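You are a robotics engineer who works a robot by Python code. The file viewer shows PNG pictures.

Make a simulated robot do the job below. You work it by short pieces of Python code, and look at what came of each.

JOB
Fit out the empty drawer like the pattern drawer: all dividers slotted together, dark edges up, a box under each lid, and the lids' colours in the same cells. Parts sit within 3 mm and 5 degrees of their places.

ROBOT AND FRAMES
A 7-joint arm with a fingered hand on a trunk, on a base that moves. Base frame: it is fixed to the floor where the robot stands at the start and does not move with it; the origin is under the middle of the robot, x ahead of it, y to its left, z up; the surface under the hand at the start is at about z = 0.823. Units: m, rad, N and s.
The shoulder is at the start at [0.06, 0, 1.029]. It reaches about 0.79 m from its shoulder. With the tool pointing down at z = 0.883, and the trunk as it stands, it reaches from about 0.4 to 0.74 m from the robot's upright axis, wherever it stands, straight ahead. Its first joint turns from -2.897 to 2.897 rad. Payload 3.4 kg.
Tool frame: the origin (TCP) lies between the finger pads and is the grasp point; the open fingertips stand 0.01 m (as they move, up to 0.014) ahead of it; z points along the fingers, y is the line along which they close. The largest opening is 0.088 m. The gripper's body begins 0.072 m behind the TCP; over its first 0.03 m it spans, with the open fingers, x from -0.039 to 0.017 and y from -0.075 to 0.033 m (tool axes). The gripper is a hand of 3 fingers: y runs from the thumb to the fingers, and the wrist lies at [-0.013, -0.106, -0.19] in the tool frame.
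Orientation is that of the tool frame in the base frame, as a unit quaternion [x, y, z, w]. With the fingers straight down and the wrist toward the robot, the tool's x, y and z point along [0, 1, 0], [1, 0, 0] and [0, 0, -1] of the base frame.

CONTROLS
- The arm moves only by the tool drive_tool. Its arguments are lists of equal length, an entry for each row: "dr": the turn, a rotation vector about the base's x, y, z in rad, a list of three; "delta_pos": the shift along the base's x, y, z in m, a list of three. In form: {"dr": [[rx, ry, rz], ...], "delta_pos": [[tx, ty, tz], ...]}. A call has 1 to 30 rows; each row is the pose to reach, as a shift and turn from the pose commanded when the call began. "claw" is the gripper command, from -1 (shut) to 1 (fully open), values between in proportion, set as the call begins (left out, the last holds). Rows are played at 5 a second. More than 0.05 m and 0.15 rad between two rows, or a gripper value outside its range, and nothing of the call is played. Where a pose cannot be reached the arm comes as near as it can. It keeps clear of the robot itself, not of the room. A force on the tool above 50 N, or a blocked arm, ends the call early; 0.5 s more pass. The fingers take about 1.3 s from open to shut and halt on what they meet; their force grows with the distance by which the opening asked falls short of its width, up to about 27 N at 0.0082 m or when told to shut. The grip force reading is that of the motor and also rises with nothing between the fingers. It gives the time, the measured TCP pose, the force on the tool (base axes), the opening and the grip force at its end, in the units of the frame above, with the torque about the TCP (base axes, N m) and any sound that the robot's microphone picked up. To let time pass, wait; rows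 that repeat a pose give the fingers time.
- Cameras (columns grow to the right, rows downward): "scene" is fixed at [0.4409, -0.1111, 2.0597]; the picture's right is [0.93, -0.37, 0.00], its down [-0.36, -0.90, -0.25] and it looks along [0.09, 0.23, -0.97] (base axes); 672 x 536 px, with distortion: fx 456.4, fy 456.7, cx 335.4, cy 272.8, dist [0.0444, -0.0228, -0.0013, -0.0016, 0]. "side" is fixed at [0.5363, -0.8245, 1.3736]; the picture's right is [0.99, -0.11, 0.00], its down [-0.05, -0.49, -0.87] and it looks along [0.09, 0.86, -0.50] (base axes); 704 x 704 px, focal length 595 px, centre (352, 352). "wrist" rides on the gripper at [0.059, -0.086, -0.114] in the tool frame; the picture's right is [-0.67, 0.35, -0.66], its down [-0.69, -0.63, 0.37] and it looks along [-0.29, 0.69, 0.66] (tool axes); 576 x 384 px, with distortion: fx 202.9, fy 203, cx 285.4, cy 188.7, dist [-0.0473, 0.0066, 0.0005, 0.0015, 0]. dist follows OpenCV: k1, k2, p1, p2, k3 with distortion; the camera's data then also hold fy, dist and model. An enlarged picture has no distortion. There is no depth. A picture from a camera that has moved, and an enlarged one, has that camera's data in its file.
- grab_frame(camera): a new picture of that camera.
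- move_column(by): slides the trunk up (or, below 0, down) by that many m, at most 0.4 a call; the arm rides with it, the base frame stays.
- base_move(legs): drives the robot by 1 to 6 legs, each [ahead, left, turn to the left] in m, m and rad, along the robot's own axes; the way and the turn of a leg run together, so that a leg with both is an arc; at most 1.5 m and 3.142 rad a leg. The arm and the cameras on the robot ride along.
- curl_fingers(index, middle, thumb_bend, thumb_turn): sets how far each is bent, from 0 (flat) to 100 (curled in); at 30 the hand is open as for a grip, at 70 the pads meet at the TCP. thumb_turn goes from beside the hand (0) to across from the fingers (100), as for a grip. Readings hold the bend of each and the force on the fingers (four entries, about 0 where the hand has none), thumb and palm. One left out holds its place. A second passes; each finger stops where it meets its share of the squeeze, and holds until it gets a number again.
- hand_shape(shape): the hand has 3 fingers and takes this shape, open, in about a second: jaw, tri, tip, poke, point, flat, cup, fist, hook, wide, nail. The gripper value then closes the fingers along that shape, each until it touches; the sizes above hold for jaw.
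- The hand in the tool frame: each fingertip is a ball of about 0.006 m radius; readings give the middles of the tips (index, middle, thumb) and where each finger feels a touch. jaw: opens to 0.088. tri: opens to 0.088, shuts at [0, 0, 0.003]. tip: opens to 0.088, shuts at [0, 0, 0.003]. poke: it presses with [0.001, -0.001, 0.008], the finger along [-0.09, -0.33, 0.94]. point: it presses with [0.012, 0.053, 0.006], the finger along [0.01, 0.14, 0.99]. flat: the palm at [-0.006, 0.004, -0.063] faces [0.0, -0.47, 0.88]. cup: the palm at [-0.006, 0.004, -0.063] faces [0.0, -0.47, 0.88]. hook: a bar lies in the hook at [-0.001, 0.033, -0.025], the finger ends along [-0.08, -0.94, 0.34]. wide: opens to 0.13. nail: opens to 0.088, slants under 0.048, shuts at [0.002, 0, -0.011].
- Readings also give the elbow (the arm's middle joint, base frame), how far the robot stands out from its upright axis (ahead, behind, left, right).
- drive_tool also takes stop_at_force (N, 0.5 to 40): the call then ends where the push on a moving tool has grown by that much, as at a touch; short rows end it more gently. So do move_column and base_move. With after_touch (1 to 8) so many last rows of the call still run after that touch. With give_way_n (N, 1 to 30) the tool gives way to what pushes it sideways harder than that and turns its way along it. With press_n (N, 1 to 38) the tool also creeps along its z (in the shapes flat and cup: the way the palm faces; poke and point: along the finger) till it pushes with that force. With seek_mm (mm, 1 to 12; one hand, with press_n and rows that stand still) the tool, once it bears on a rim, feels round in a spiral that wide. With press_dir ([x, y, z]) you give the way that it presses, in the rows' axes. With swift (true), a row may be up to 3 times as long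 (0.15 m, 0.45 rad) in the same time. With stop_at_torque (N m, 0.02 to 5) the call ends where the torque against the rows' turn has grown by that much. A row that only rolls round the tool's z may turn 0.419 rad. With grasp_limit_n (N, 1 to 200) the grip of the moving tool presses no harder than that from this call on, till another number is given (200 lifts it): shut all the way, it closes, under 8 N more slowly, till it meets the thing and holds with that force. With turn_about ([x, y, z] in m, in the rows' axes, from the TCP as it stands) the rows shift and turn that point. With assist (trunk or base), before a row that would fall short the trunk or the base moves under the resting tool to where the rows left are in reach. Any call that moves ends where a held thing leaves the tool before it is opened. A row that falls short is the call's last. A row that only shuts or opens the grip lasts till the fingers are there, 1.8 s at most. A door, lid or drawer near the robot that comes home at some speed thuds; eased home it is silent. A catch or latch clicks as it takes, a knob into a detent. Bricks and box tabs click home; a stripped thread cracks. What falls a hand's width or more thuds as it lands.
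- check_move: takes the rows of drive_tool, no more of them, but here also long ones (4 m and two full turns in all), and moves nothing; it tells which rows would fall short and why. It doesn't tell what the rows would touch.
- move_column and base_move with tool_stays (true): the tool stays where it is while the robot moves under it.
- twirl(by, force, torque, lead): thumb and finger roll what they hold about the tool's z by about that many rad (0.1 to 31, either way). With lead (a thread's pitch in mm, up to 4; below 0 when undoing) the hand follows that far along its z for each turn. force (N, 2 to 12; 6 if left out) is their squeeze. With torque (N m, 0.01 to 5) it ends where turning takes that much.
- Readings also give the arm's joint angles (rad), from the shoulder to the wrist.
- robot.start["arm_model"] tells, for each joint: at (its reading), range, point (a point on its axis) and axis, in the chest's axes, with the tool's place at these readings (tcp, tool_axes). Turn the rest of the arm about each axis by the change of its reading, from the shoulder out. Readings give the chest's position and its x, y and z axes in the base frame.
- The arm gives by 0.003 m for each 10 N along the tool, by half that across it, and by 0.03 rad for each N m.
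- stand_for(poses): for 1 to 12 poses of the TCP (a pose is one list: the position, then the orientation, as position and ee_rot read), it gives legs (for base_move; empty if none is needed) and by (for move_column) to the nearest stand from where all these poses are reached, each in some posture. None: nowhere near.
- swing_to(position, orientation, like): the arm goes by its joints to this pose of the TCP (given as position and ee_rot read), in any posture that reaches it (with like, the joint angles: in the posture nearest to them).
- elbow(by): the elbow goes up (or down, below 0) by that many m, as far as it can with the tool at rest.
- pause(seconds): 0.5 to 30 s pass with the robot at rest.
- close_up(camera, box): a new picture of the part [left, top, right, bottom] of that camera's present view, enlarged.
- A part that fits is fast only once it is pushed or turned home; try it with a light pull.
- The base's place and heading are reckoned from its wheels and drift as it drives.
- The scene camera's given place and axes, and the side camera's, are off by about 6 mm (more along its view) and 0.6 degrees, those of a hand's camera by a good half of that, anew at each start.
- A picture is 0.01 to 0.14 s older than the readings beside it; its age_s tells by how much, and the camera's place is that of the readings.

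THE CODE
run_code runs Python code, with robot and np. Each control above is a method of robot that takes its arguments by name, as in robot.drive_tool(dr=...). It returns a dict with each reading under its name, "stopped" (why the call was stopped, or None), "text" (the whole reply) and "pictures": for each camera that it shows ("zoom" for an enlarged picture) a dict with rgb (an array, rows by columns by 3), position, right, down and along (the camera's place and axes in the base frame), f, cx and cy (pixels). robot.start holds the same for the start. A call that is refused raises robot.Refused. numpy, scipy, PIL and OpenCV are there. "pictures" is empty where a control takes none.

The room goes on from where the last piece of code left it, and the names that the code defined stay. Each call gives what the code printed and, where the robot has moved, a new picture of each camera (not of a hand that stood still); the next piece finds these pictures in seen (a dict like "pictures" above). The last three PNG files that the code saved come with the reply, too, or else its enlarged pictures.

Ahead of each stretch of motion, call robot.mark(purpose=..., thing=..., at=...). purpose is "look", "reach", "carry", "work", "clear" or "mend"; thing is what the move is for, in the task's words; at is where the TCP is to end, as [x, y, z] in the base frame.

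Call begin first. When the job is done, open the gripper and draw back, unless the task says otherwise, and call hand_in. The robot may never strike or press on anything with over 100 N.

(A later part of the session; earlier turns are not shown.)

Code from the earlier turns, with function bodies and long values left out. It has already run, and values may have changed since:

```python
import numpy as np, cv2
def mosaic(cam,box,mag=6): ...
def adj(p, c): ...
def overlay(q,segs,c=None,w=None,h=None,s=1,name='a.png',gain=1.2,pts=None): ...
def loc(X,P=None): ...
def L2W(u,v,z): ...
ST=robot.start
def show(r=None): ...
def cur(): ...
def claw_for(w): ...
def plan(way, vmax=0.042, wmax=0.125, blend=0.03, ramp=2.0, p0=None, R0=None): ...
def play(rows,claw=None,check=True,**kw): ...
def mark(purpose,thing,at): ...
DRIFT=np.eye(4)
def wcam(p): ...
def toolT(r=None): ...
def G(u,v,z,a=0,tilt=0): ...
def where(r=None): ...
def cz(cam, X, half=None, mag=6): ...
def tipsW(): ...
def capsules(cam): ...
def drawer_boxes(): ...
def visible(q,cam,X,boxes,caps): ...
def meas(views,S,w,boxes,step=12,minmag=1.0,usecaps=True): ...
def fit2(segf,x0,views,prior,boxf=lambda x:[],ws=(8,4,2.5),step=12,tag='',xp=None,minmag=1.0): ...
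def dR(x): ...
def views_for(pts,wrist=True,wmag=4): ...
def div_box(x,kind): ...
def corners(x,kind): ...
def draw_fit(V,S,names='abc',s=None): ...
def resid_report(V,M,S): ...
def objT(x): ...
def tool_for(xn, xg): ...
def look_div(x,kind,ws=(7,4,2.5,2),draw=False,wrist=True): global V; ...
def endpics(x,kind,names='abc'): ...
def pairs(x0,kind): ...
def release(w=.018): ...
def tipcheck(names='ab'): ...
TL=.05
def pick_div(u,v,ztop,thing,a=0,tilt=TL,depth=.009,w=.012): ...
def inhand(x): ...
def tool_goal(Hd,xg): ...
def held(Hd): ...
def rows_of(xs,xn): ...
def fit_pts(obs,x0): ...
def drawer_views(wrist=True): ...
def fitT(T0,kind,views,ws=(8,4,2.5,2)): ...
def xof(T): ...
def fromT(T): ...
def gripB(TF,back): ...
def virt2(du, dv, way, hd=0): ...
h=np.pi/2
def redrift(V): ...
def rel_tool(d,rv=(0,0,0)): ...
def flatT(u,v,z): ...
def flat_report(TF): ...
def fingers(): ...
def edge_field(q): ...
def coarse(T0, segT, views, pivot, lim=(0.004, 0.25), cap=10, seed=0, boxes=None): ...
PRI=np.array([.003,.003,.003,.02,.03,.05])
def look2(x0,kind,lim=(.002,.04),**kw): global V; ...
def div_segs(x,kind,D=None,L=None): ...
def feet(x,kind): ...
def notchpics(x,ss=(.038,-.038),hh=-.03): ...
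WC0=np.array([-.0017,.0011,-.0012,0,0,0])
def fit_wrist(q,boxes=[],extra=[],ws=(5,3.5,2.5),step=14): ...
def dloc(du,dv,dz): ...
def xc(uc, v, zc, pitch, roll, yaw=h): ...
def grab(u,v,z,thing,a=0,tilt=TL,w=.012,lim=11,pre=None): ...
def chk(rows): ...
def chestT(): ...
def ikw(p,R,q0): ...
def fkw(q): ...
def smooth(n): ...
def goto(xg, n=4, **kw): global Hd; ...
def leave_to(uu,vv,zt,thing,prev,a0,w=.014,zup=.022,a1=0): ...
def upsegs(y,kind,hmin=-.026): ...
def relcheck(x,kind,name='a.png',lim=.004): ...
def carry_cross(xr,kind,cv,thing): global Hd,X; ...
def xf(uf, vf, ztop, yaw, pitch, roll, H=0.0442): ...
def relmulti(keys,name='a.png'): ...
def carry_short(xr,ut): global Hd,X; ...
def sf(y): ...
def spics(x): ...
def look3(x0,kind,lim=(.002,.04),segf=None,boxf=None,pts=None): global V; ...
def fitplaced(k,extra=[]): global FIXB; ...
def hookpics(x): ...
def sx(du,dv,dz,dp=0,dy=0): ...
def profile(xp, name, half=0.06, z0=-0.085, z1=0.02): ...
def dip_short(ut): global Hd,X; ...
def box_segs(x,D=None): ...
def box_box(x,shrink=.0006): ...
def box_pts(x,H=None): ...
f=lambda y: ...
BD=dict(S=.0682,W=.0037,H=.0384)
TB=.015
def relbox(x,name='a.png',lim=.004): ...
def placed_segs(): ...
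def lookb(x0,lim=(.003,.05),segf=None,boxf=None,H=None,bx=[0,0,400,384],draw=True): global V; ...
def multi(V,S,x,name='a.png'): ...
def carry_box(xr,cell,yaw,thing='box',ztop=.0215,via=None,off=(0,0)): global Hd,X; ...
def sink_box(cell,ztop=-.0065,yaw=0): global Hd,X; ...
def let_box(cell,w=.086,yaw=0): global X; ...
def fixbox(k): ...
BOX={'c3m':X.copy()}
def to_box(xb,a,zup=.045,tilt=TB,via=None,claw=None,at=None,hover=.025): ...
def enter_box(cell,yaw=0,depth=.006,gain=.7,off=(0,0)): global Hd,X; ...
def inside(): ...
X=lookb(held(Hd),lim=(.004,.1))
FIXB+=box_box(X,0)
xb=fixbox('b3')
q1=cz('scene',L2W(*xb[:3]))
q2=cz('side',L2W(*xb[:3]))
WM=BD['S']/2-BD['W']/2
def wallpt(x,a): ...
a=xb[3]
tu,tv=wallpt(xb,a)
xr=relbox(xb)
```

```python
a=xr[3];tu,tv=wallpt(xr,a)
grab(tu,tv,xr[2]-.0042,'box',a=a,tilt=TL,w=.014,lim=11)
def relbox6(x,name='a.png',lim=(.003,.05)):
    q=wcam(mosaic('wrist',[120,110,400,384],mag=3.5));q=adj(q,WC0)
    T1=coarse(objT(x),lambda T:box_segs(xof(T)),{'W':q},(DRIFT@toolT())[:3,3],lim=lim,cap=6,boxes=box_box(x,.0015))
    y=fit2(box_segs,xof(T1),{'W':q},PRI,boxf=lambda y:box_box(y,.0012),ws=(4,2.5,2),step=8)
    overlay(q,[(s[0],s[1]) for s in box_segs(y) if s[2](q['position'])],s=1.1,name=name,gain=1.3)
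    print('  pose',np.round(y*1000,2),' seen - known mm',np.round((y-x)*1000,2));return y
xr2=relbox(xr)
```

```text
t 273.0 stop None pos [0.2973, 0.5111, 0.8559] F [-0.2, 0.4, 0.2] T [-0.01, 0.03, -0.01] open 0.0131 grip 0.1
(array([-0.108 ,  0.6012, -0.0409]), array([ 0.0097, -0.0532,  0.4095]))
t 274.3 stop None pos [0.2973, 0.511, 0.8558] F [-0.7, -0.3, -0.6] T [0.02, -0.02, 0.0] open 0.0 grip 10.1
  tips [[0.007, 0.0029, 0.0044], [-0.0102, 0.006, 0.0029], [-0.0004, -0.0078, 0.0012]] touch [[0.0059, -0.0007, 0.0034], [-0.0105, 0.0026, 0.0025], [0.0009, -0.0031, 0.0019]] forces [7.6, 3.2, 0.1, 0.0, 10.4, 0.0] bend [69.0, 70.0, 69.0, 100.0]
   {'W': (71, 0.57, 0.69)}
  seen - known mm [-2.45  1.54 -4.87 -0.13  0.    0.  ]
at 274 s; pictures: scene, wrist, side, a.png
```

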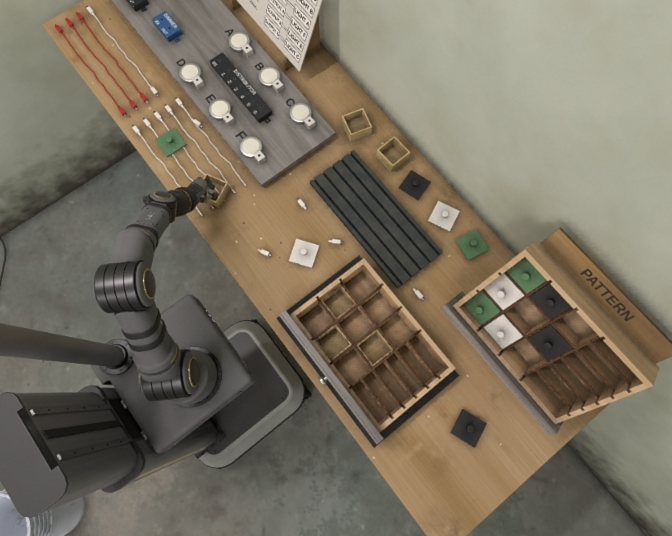

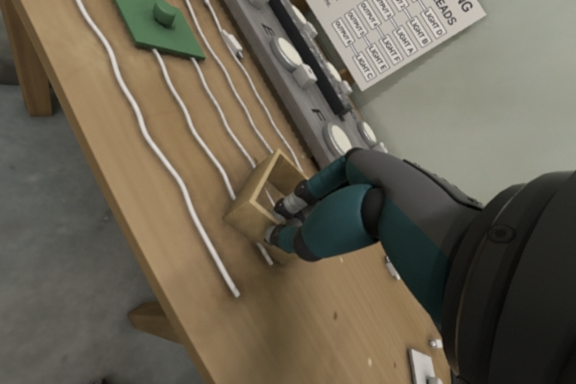

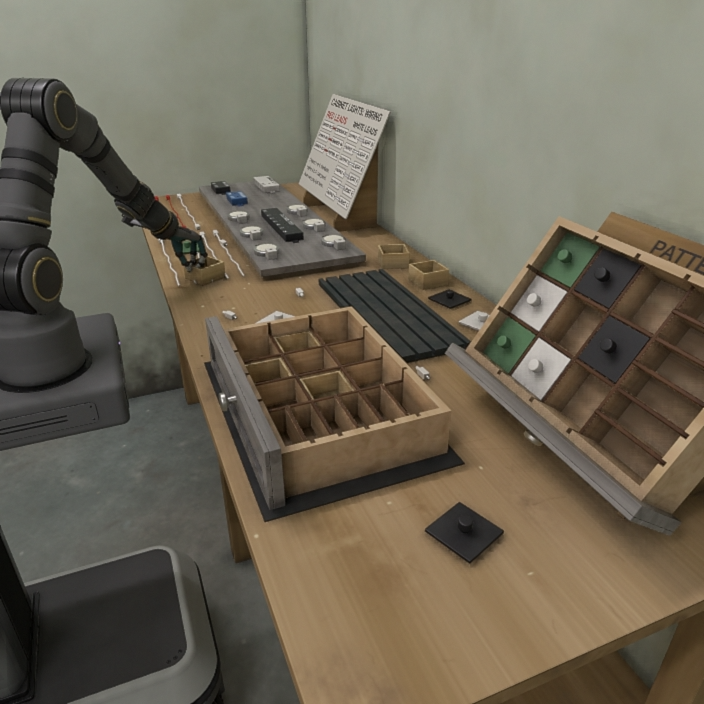

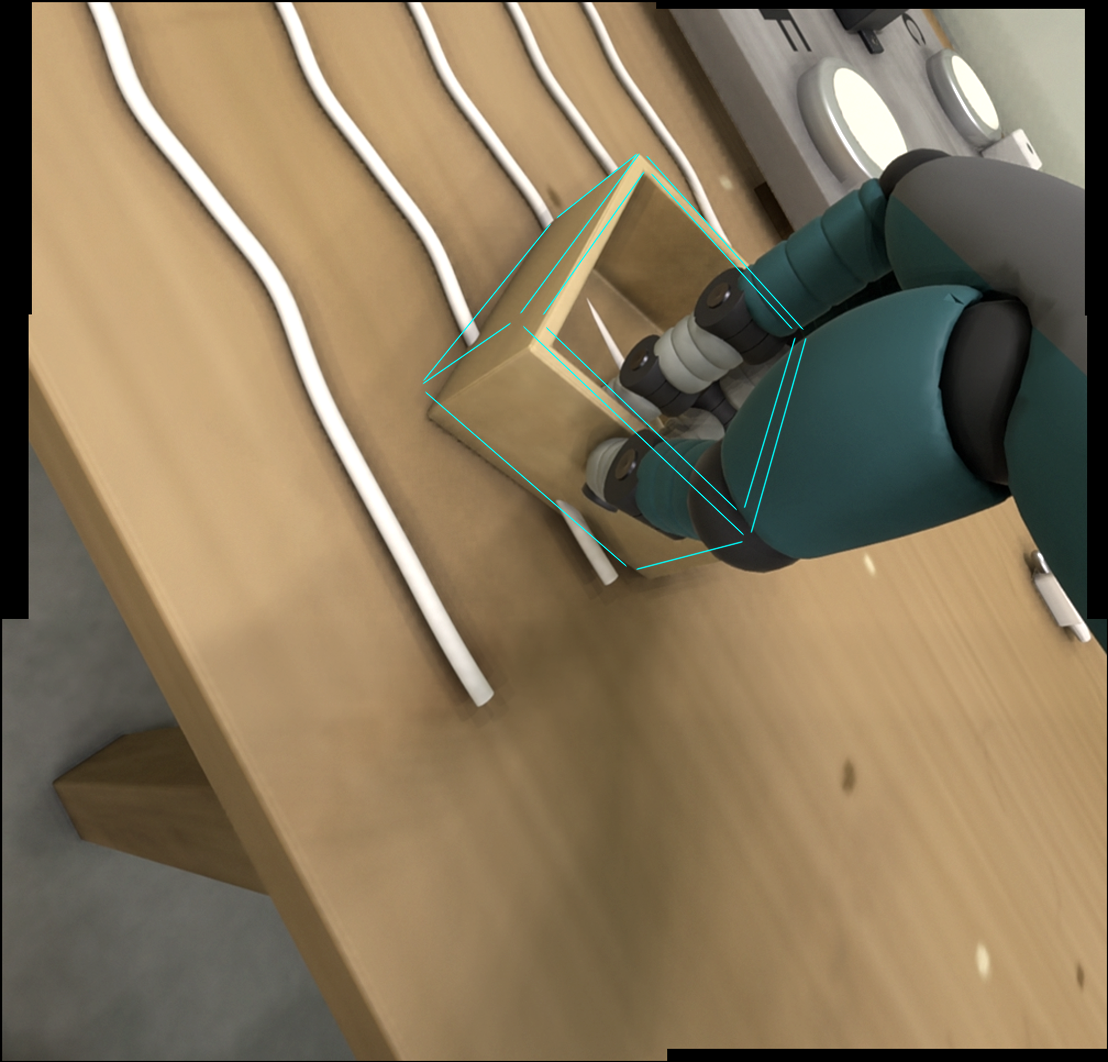

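```python
xr2=relbox6(xr,lim=(.003,.25))
Vv=views_for(box_pts(xb),wrist=False)
T1=coarse(objT(xb),lambda T:box_segs(xof(T)),Vv,L2W(*wallpt(xb,a),-.042),lim=(.004,.25),cap=6,boxes=box_box(xb,.0017))
y=fit2(box_segs,xof(T1),Vv,PRI,boxf=lambda y:box_box(y,.0012),ws=(4,2.5,2),step=8);print(np.round(y*1000,1));multi(Vv,fit2.S,y,'b.png')
```

```text
{'W': (116, 0.36, 0.87)}
  pose [-78.51 613.56 -39.94 482.57  -5.75   4.66]  seen - known mm [-2.48 -0.48 -3.4  77.   -5.75  4.66]
   {'S': (86, 0.19, 1.0), 'D': (93, 0.43, 0.97)}
[-78.5 611.9 -36.6 475.7  -0.8   0.9]
at 274 s; pictures: a.png, b.png
```

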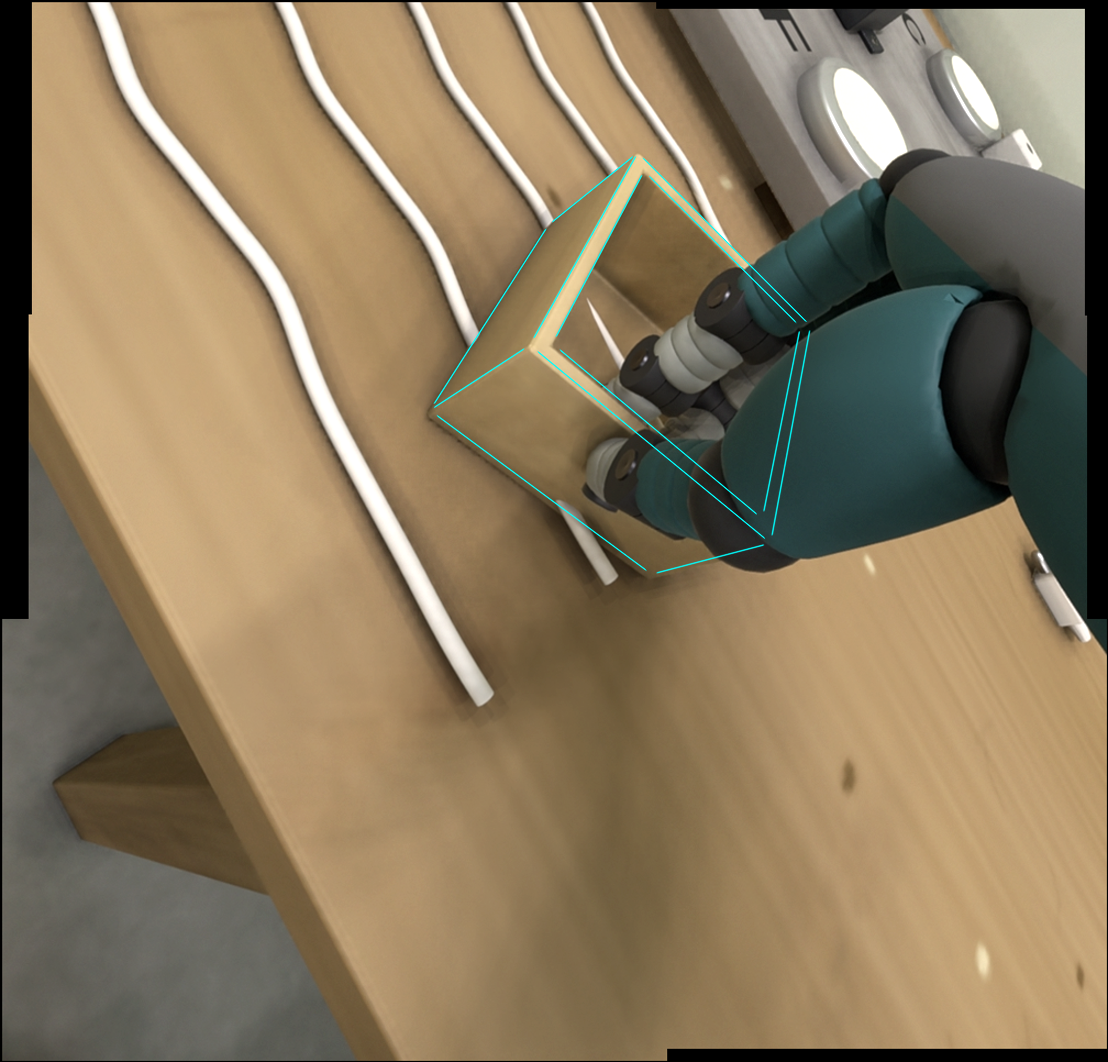

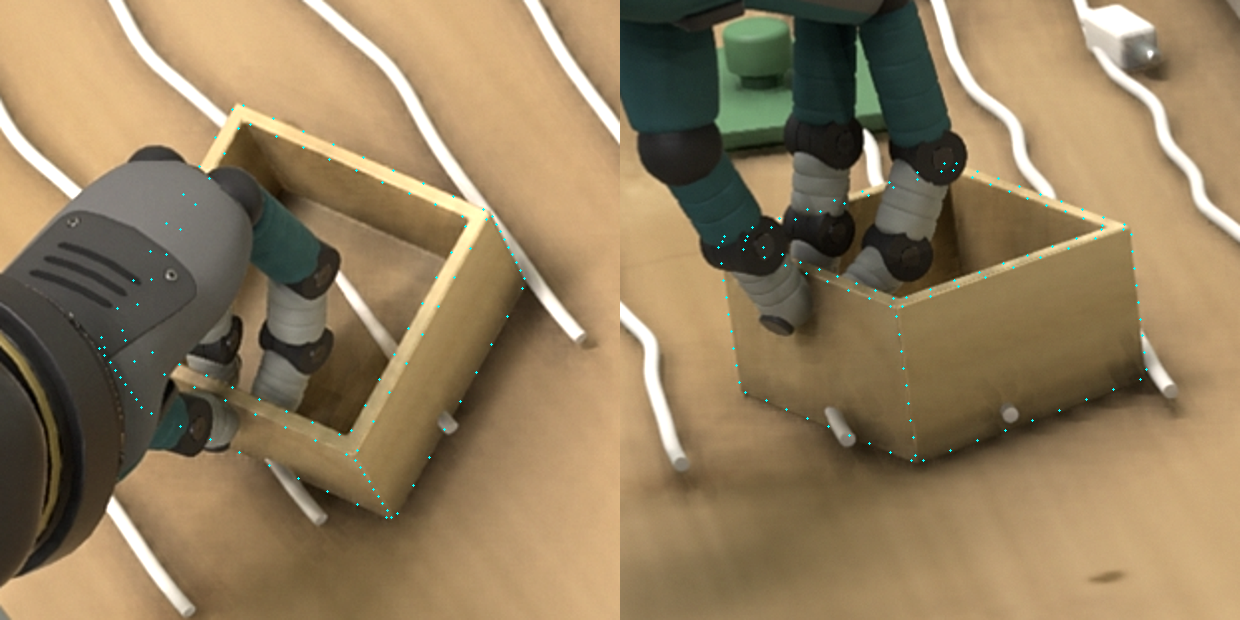

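```python
X=np.r_[xr2[:2],-.0375,.479,0,0];Hd=inhand(X)
mark('carry','box',G(-.076,.102,-.012)[0])
p0,R0=cur();r=play(plan([(p0+[0,0,.05],R0)],vmax=.02,ramp=2));show();fingers()
X=relbox6(held(Hd),lim=(.003,.2))
```

```text
t 275.9 stop None pos [0.2984, 0.5106, 0.9048] F [-0.4, -0.1, 0.3] T [0.01, -0.02, 0.01] open 0.0 grip 11.0
  tips [[0.007, 0.0029, 0.0044], [-0.009, 0.0061, 0.0042], [0.0015, -0.0077, 0.0016]] touch [[0.0063, -0.0002, 0.0025], [-0.0084, 0.0022, 0.0027], [0.0016, -0.0032, 0.0032]] forces [7.1, 3.8, 0.1, 0.0, 10.8, 0.1] bend [69.0, 70.0, 69.0, 100.0]
   {'W': (146, 0.29, 0.92)}
  pose [-79.78 614.67   7.76 499.38   7.32 145.01]  seen - known mm [ -2.24   1.78  -3.51  20.46  10.21 137.56]
at 276 s; pictures: scene, wrist, side, a.png
```

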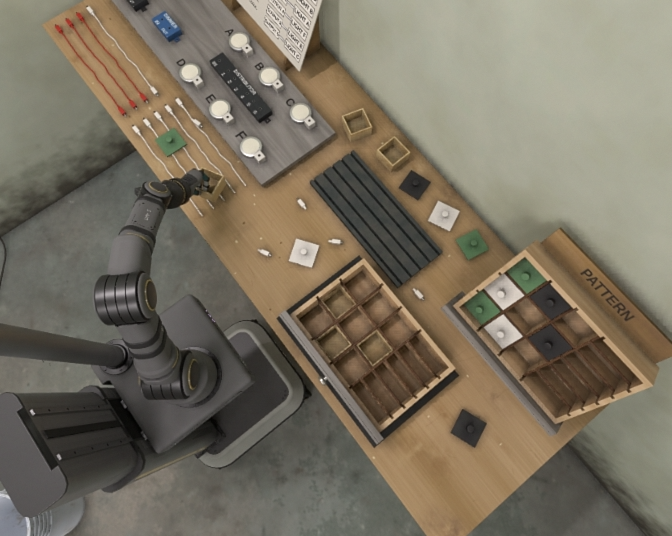

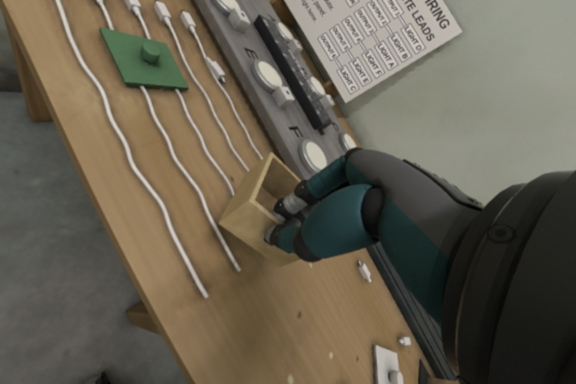

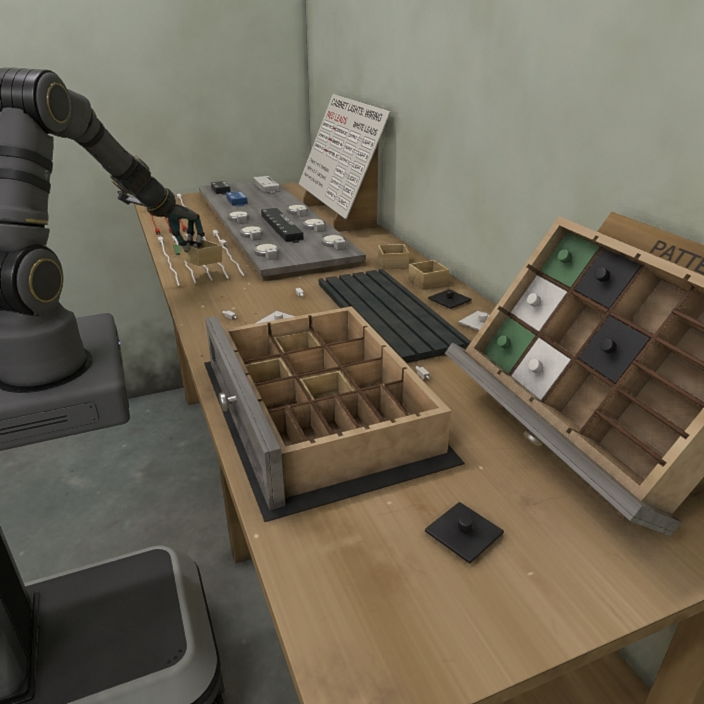

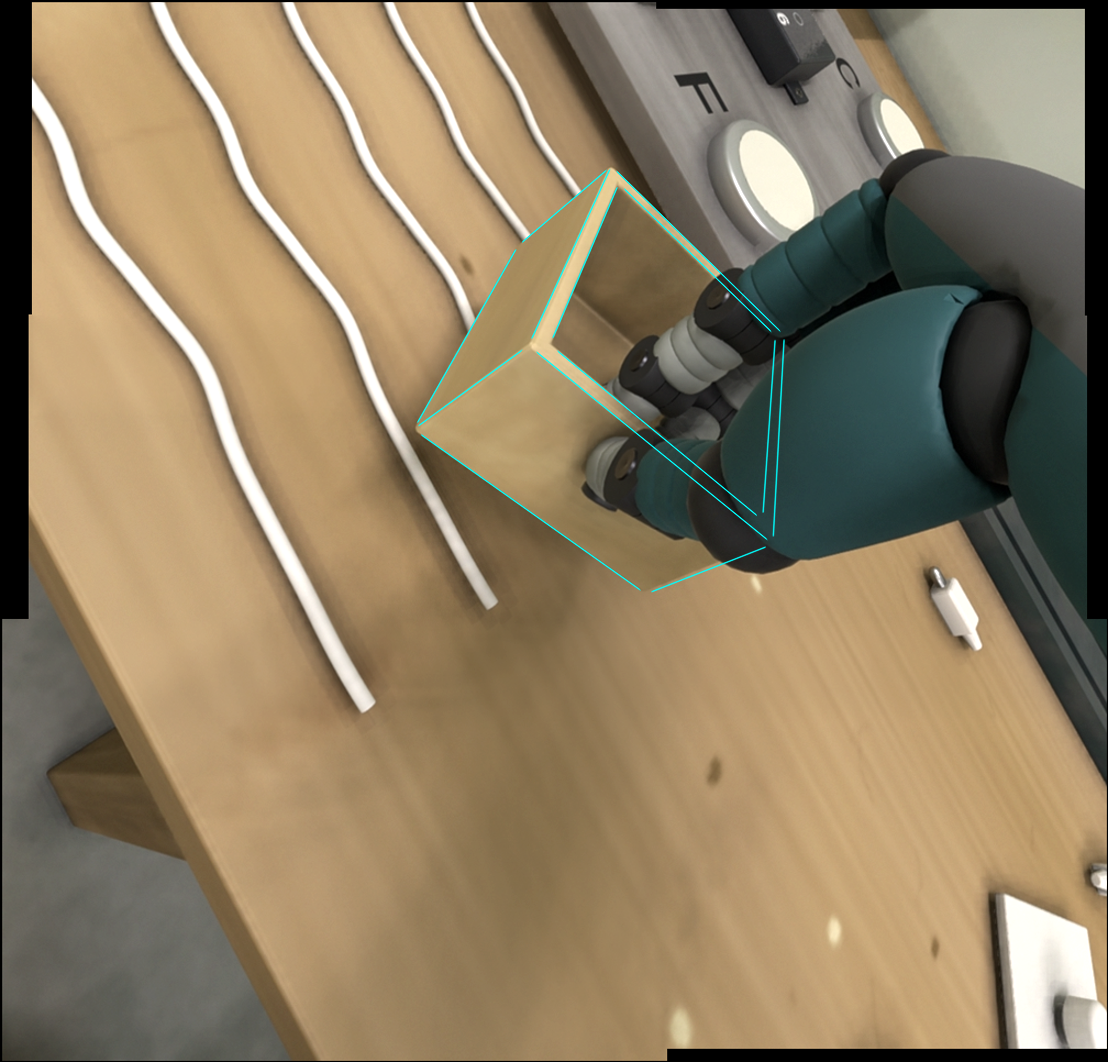

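```python
Hd=inhand(X);p0,R0=cur()
xg=np.array([-.076+.009,.134-.009,.028,h,0,0]);pg,Rg=tool_goal(Hd,xg)
xm=np.array([-.06,.36,.068,1.1,0,.06]);pm,Rm=tool_goal(Hd,xm)
rows=plan([(p0+[0,0,.04],R0),(pm,Rm),(pg+[0,0,.036],Rg),(pg,Rg)],blend=[.03,.1,.022],vmax=.034,wmax=.10,ramp=3);print(len(rows))
r=play(rows);show();print(where(),ST['joint angles']);fingers()
print(np.round(held(Hd)*1000,1))
X=lookb(held(Hd),lim=(.003,.12))
```

```text
20
t 280.5 stop None pos [0.4773, 0.036, 0.9222] F [-0.5, -0.5, -0.9] T [-0.02, -0.02, -0.02] open 0.0 grip 10.9
(array([-0.0679,  0.0947,  0.0254]), array([ 0.1481, -0.1497,  1.4699])) [0.007, 0.653, -0.826, 1.695, 1.014, 1.744, -2.578]
  tips [[0.0025, 0.0047, 0.0041], [-0.0093, 0.0054, 0.0032], [0.001, -0.0072, 0.0016]] touch [[0.003, 0.001, 0.0031], [-0.0091, 0.0017, 0.0019], [0.0003, -0.0027, 0.0031]] forces [8.0, 3.0, 0.1, 0.0, 10.7, 0.0] bend [69.0, 71.0, 69.0, 100.0]
[ -67.2  125.2   29.6 1566.3    6.9   -1. ]
  wrist n 274 med 0.16 inl 0.84 corr [-0.1599  0.0951 -0.1697 -0.4698 -1.5255  0.2082]
   {'S': (80, 0.31, 0.94), 'D': (82, 0.28, 0.82), 'W': (144, 0.43, 0.69)}
  pose [ -59.72  125.86   28.85 1429.64   -7.26  -17.61] 
  base centre [-59.35 126.49  -9.54] u [-97.8 -20.9] v [ 88.  164.9] z [-10.4  -8.7]
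at 281 s; pictures: scene, wrist, side, a.png
```

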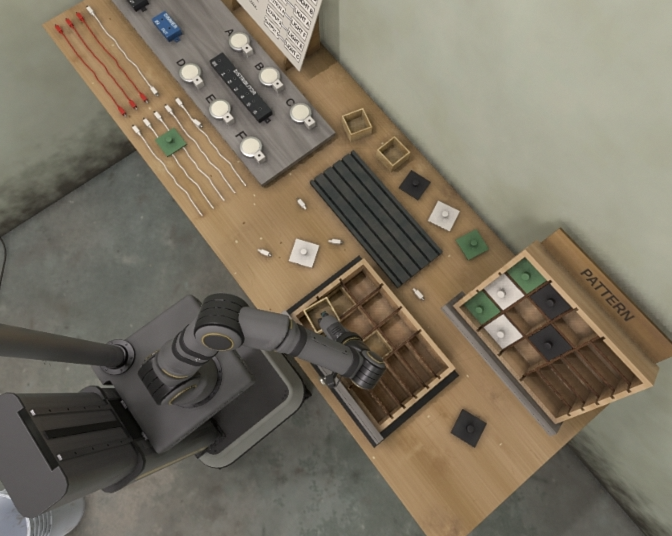

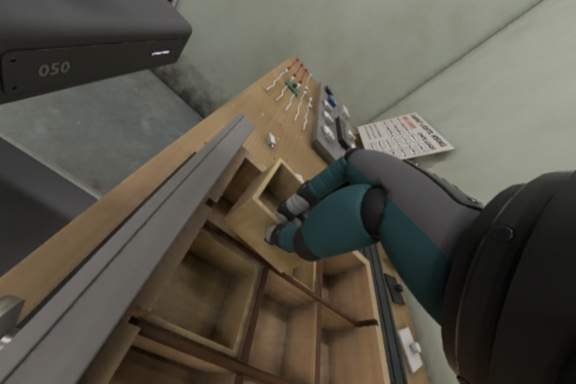

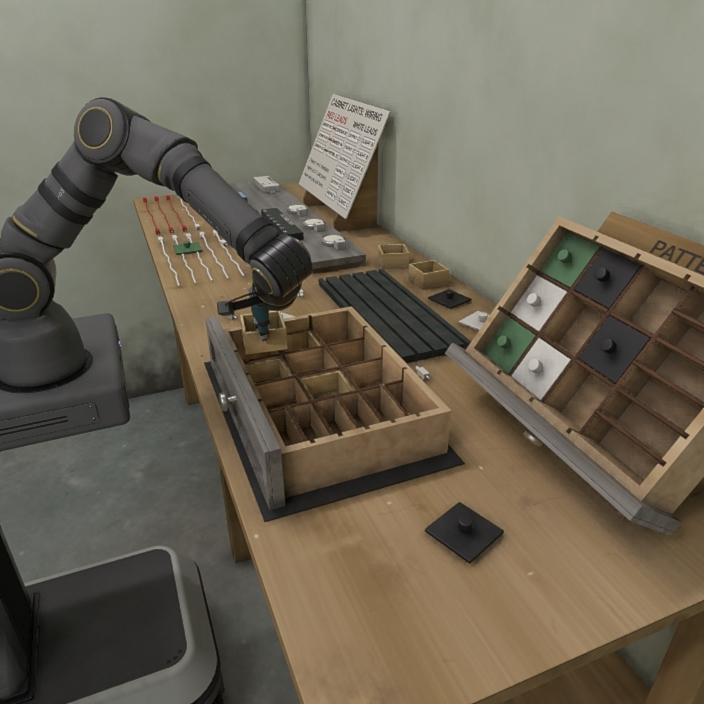

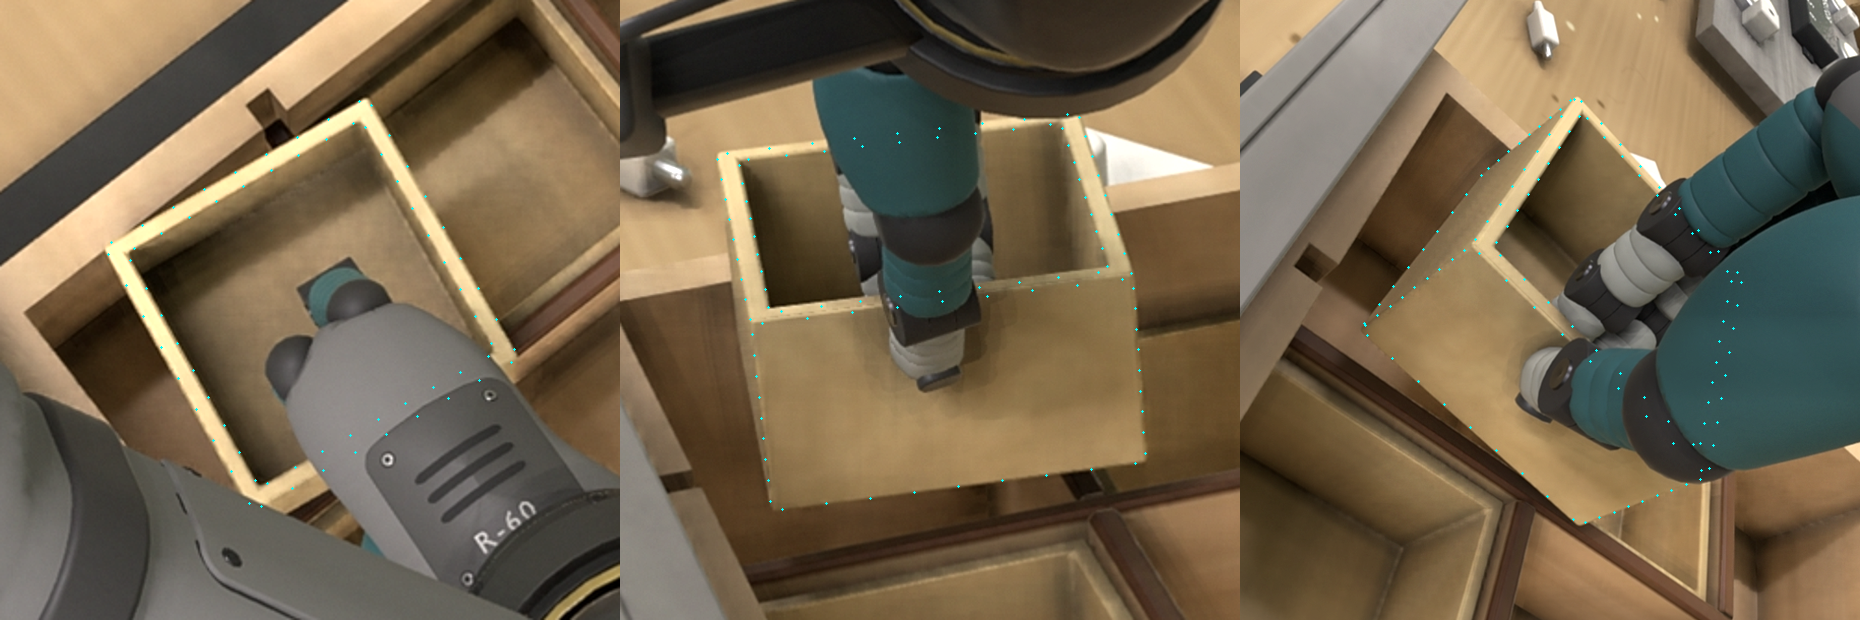

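```python
xg=xf(-.076+.003,.134-.003,.0215,h-.015,X[4]*.3,X[5]*.3,H=BD['H'])
r=goto(xg,n=6,stop_at_force=4);fingers();print(ST['joint angles'])
X=lookb(held(Hd),lim=(.003,.12))
```

```text
t 282.0 stop None pos [0.4677, 0.0369, 0.9148] F [0.3, 0.4, -0.4] T [-0.01, 0.0, 0.01] open 0.0006 grip 10.9
  tips [[0.0025, 0.0047, 0.0041], [-0.0094, 0.0051, 0.002], [0.0007, -0.0065, 0.002]] touch [[0.0023, 0.0001, 0.0034], [-0.0092, 0.0009, 0.0013], [0.0001, -0.0029, 0.0031]] forces [7.9, 2.6, 0.0, 0.0, 10.6, 0.0] bend [69.0, 70.0, 69.0, 100.0]
[0.026, 0.651, -0.77, 1.684, 0.927, 1.749, -2.646]
  wrist n 258 med 0.15 inl 0.81 corr [ 0.0433  0.0285 -0.0739 -0.0071 -0.2686 -0.0605]
   {'S': (62, 0.44, 1.0), 'D': (79, 0.27, 0.81), 'W': (145, 0.23, 0.88)}
  pose [ -73.73  130.86   21.87 1578.59  -15.79    9.24] 
  base centre [-73.12 130.51 -16.53] u [-107.4  -38.9] v [ 96.3 164.8] z [-17.4 -15.7]
at 282 s; pictures: scene, wrist, side, a.png
```

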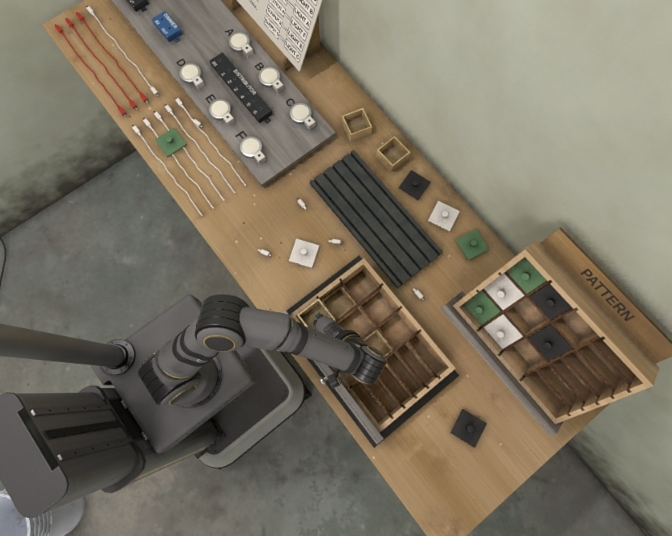

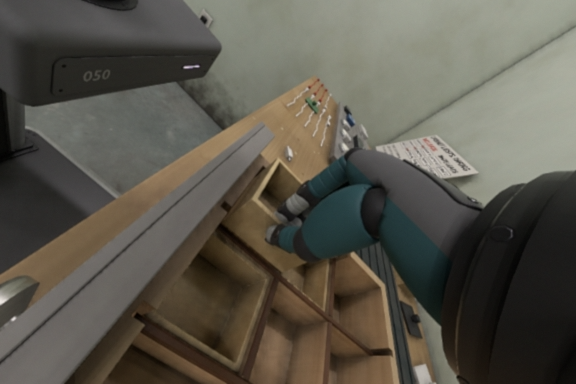

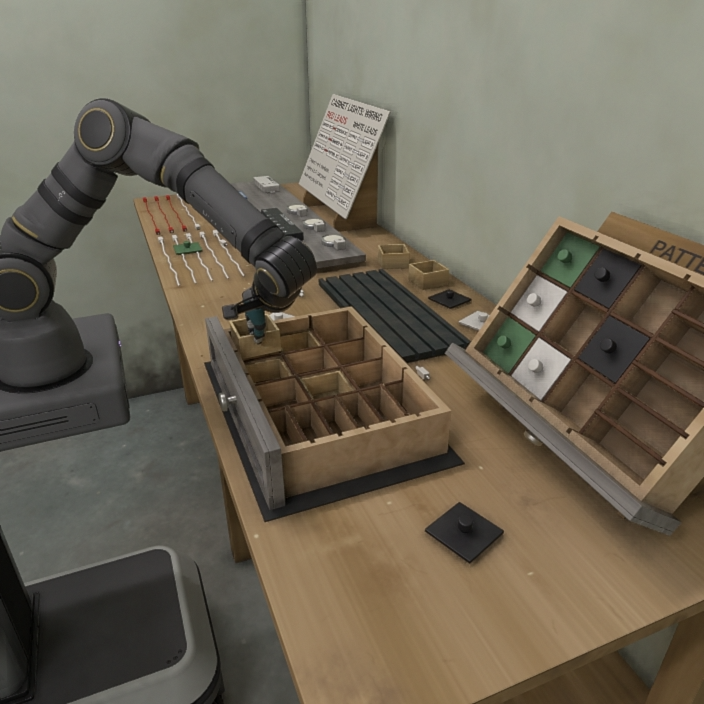

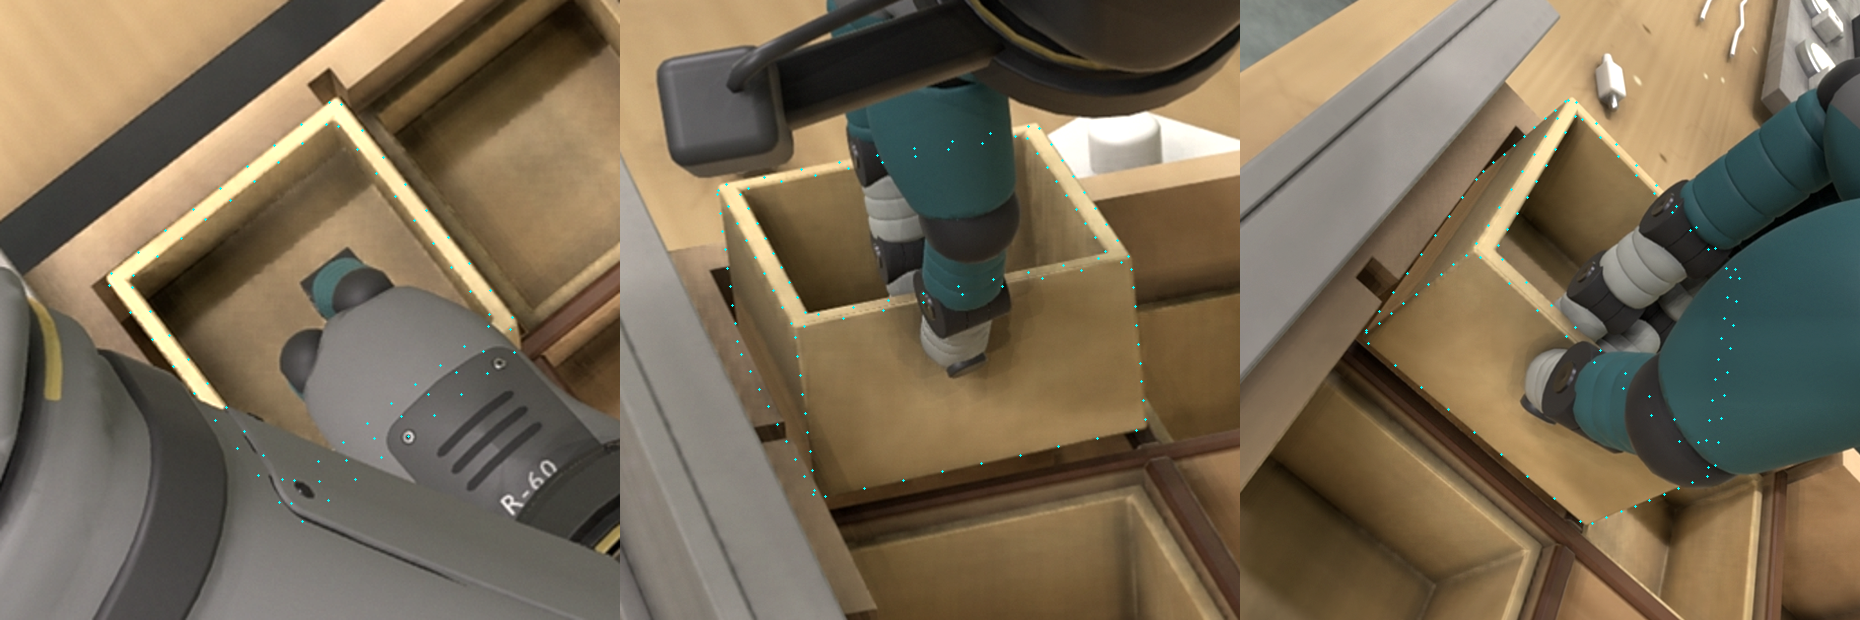

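```python
enter_box('c1f',yaw=h,off=(-.0004,.0005));print(inside())
```

```text
t 283.9 stop None pos [0.4644, 0.0405, 0.9043] F [1.1, -0.1, 0.1] T [-0.02, -0.03, -0.01] open 0.0007 grip 11.0
  tips [[0.0029, 0.0035, 0.0043], [-0.0094, 0.0051, 0.002], [0.0002, -0.0079, 0.0014]] touch [[0.0037, 0.0007, 0.0023], [-0.0087, 0.0011, 0.0019], [0.0001, -0.0031, 0.0024]] forces [7.9, 2.4, 0.0, 0.0, 11.0, 0.0] bend [69.0, 70.0, 69.0, 100.0]
  wrist n 163 med 0.17 inl 0.85 corr [ 0.0862 -0.6387 -0.6373  5.5567 -1.1671  1.2496]
   {'S': (61, 0.21, 1.0), 'D': (36, 0.2, 0.94), 'W': (81, 0.16, 0.86)}
  pose [ -76.69  134.48   12.31 1574.2    -3.29   -9.3 ] 
  base centre [-76.56 134.84 -26.09] u [-110.7  -42.4] v [100.7 169. ] z [-26.5 -25.7]
True
at 284 s; pictures: scene, wrist, side, a.png
```

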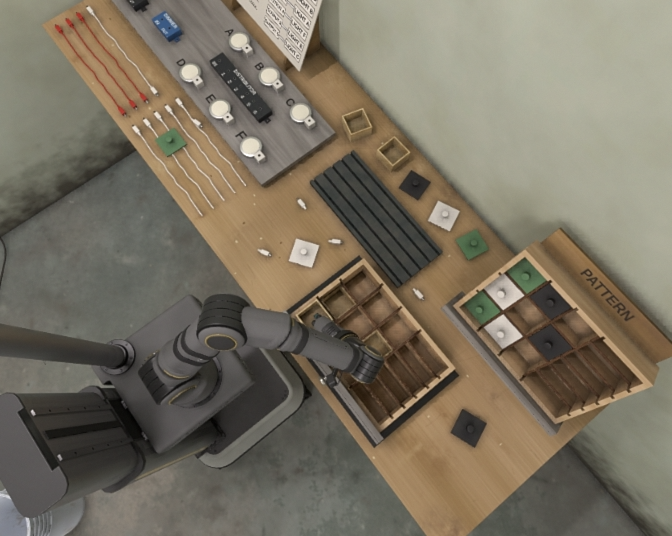

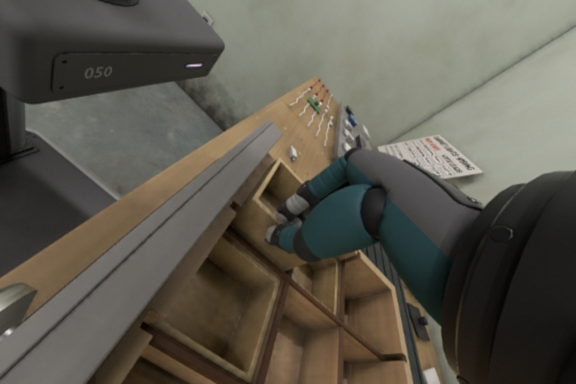

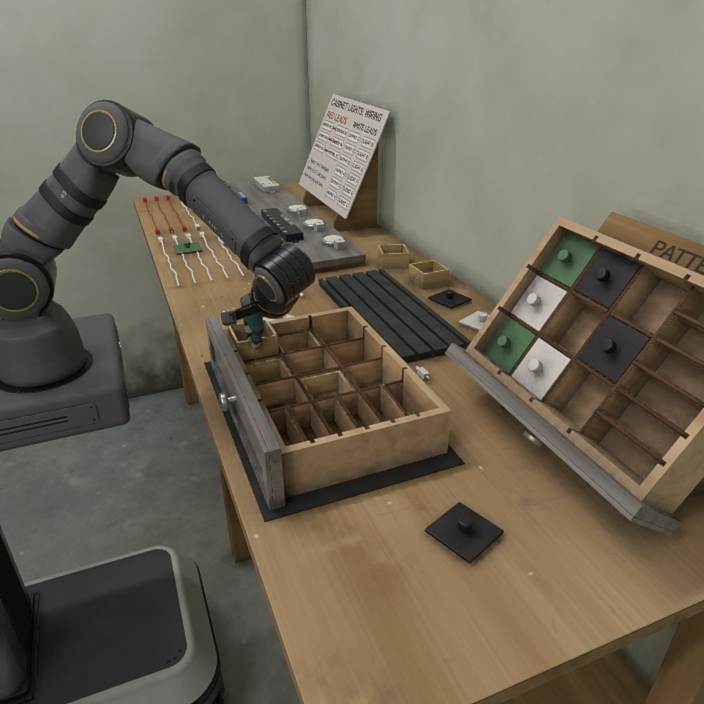

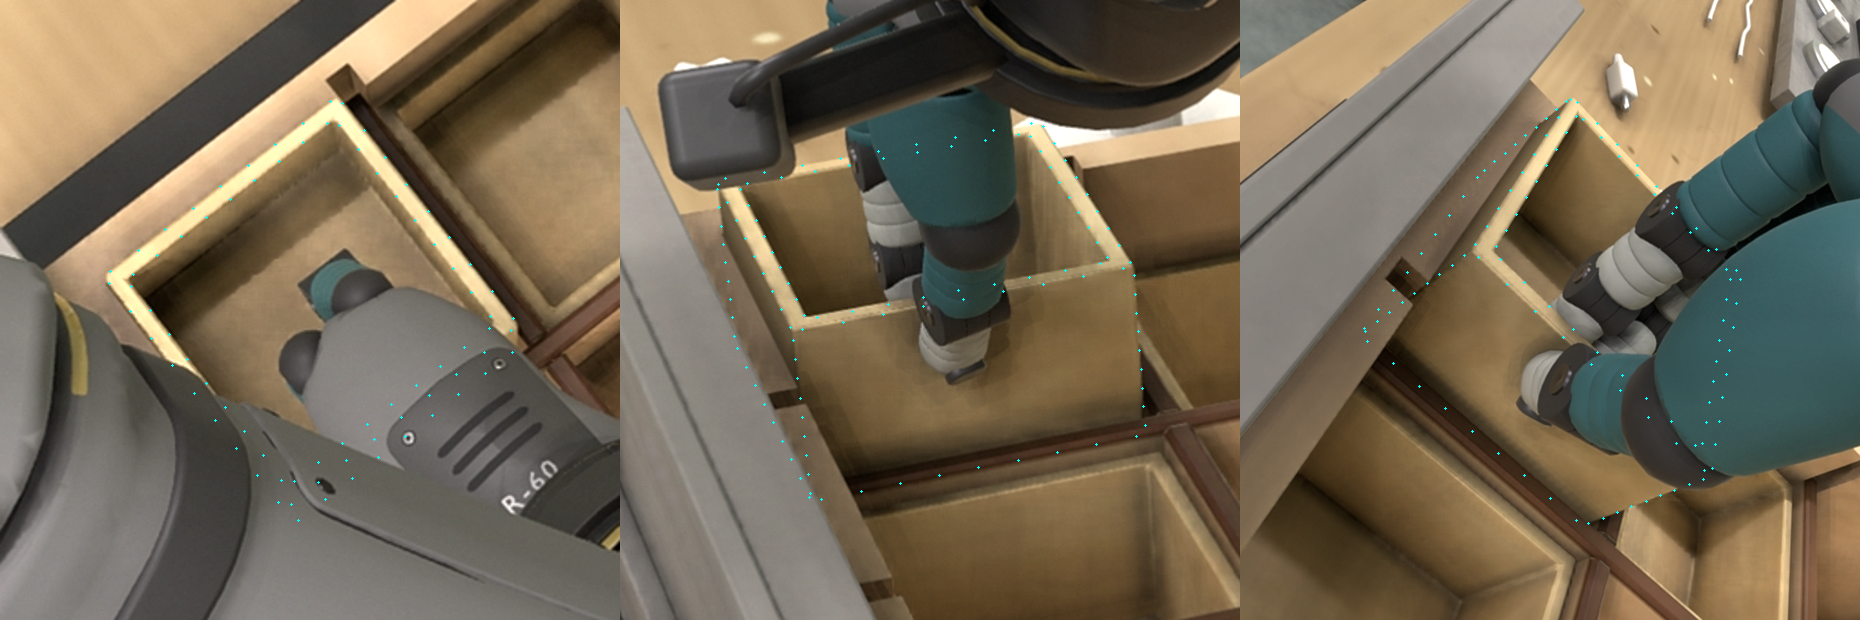

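```python
def thumb_room(): 
    t=[loc(p) for p in tipsW()];print('  tips local',np.round(np.array(t)*1000,1).tolist());return t[2][2]-.006+.021
zt=X[2]-(thumb_room()-.0018);print(zt)
sink_box('c1f',ztop=zt,yaw=h);thumb_room()
if ST['stopped'] is None:
    let_box('c1f',w=.028,yaw=h)
```

```text
tips local [[-82.1, 106.8, 3.9], [-69.8, 108.3, 6.3], [-79.1, 95.1, 4.6]]
-0.005502715844000262
t 285.6 stop None pos [0.4636, 0.0399, 0.8863] F [-0.2, 0.0, 0.8] T [-0.02, -0.02, -0.01] open 0.0007 grip 10.8
  tips [[0.0029, 0.0035, 0.0043], [-0.0094, 0.0051, 0.002], [0.0002, -0.0079, 0.0014]] touch [[0.0031, 0.0011, 0.003], [-0.0097, 0.0014, 0.002], [0.0003, -0.0026, 0.0034]] forces [7.9, 2.6, 0.0, 0.0, 11.7, 0.0] bend [69.0, 70.0, 69.0, 100.0]
  tips local [[-83.0, 106.4, -14.1], [-70.7, 107.8, -11.8], [-80.1, 94.7, -13.3]]
t 287.1 stop None pos [0.4633, 0.0401, 0.8862] F [-0.3, -0.4, -0.1] T [0.0, 0.01, 0.01] open 0.0282 grip 0.1
[]
  wrist n 137 med 0.27 inl 0.9 corr [-0.555   0.114   0.459  -1.7504 -5.5027 -0.7415]
   {'S': (50, 0.31, 0.98), 'D': (13, 0.14, 1.0), 'W': (10, 0.15, 0.7)}
  pose [ -76.87  134.59  -25.49 1571.23    0.19    0.53] 
  base centre [-76.87 134.57 -63.89] u [-110.9  -42.9] v [100.6 168.6] z [-63.9 -63.9]
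at 287 s; pictures: scene, wrist, side, a.png
```

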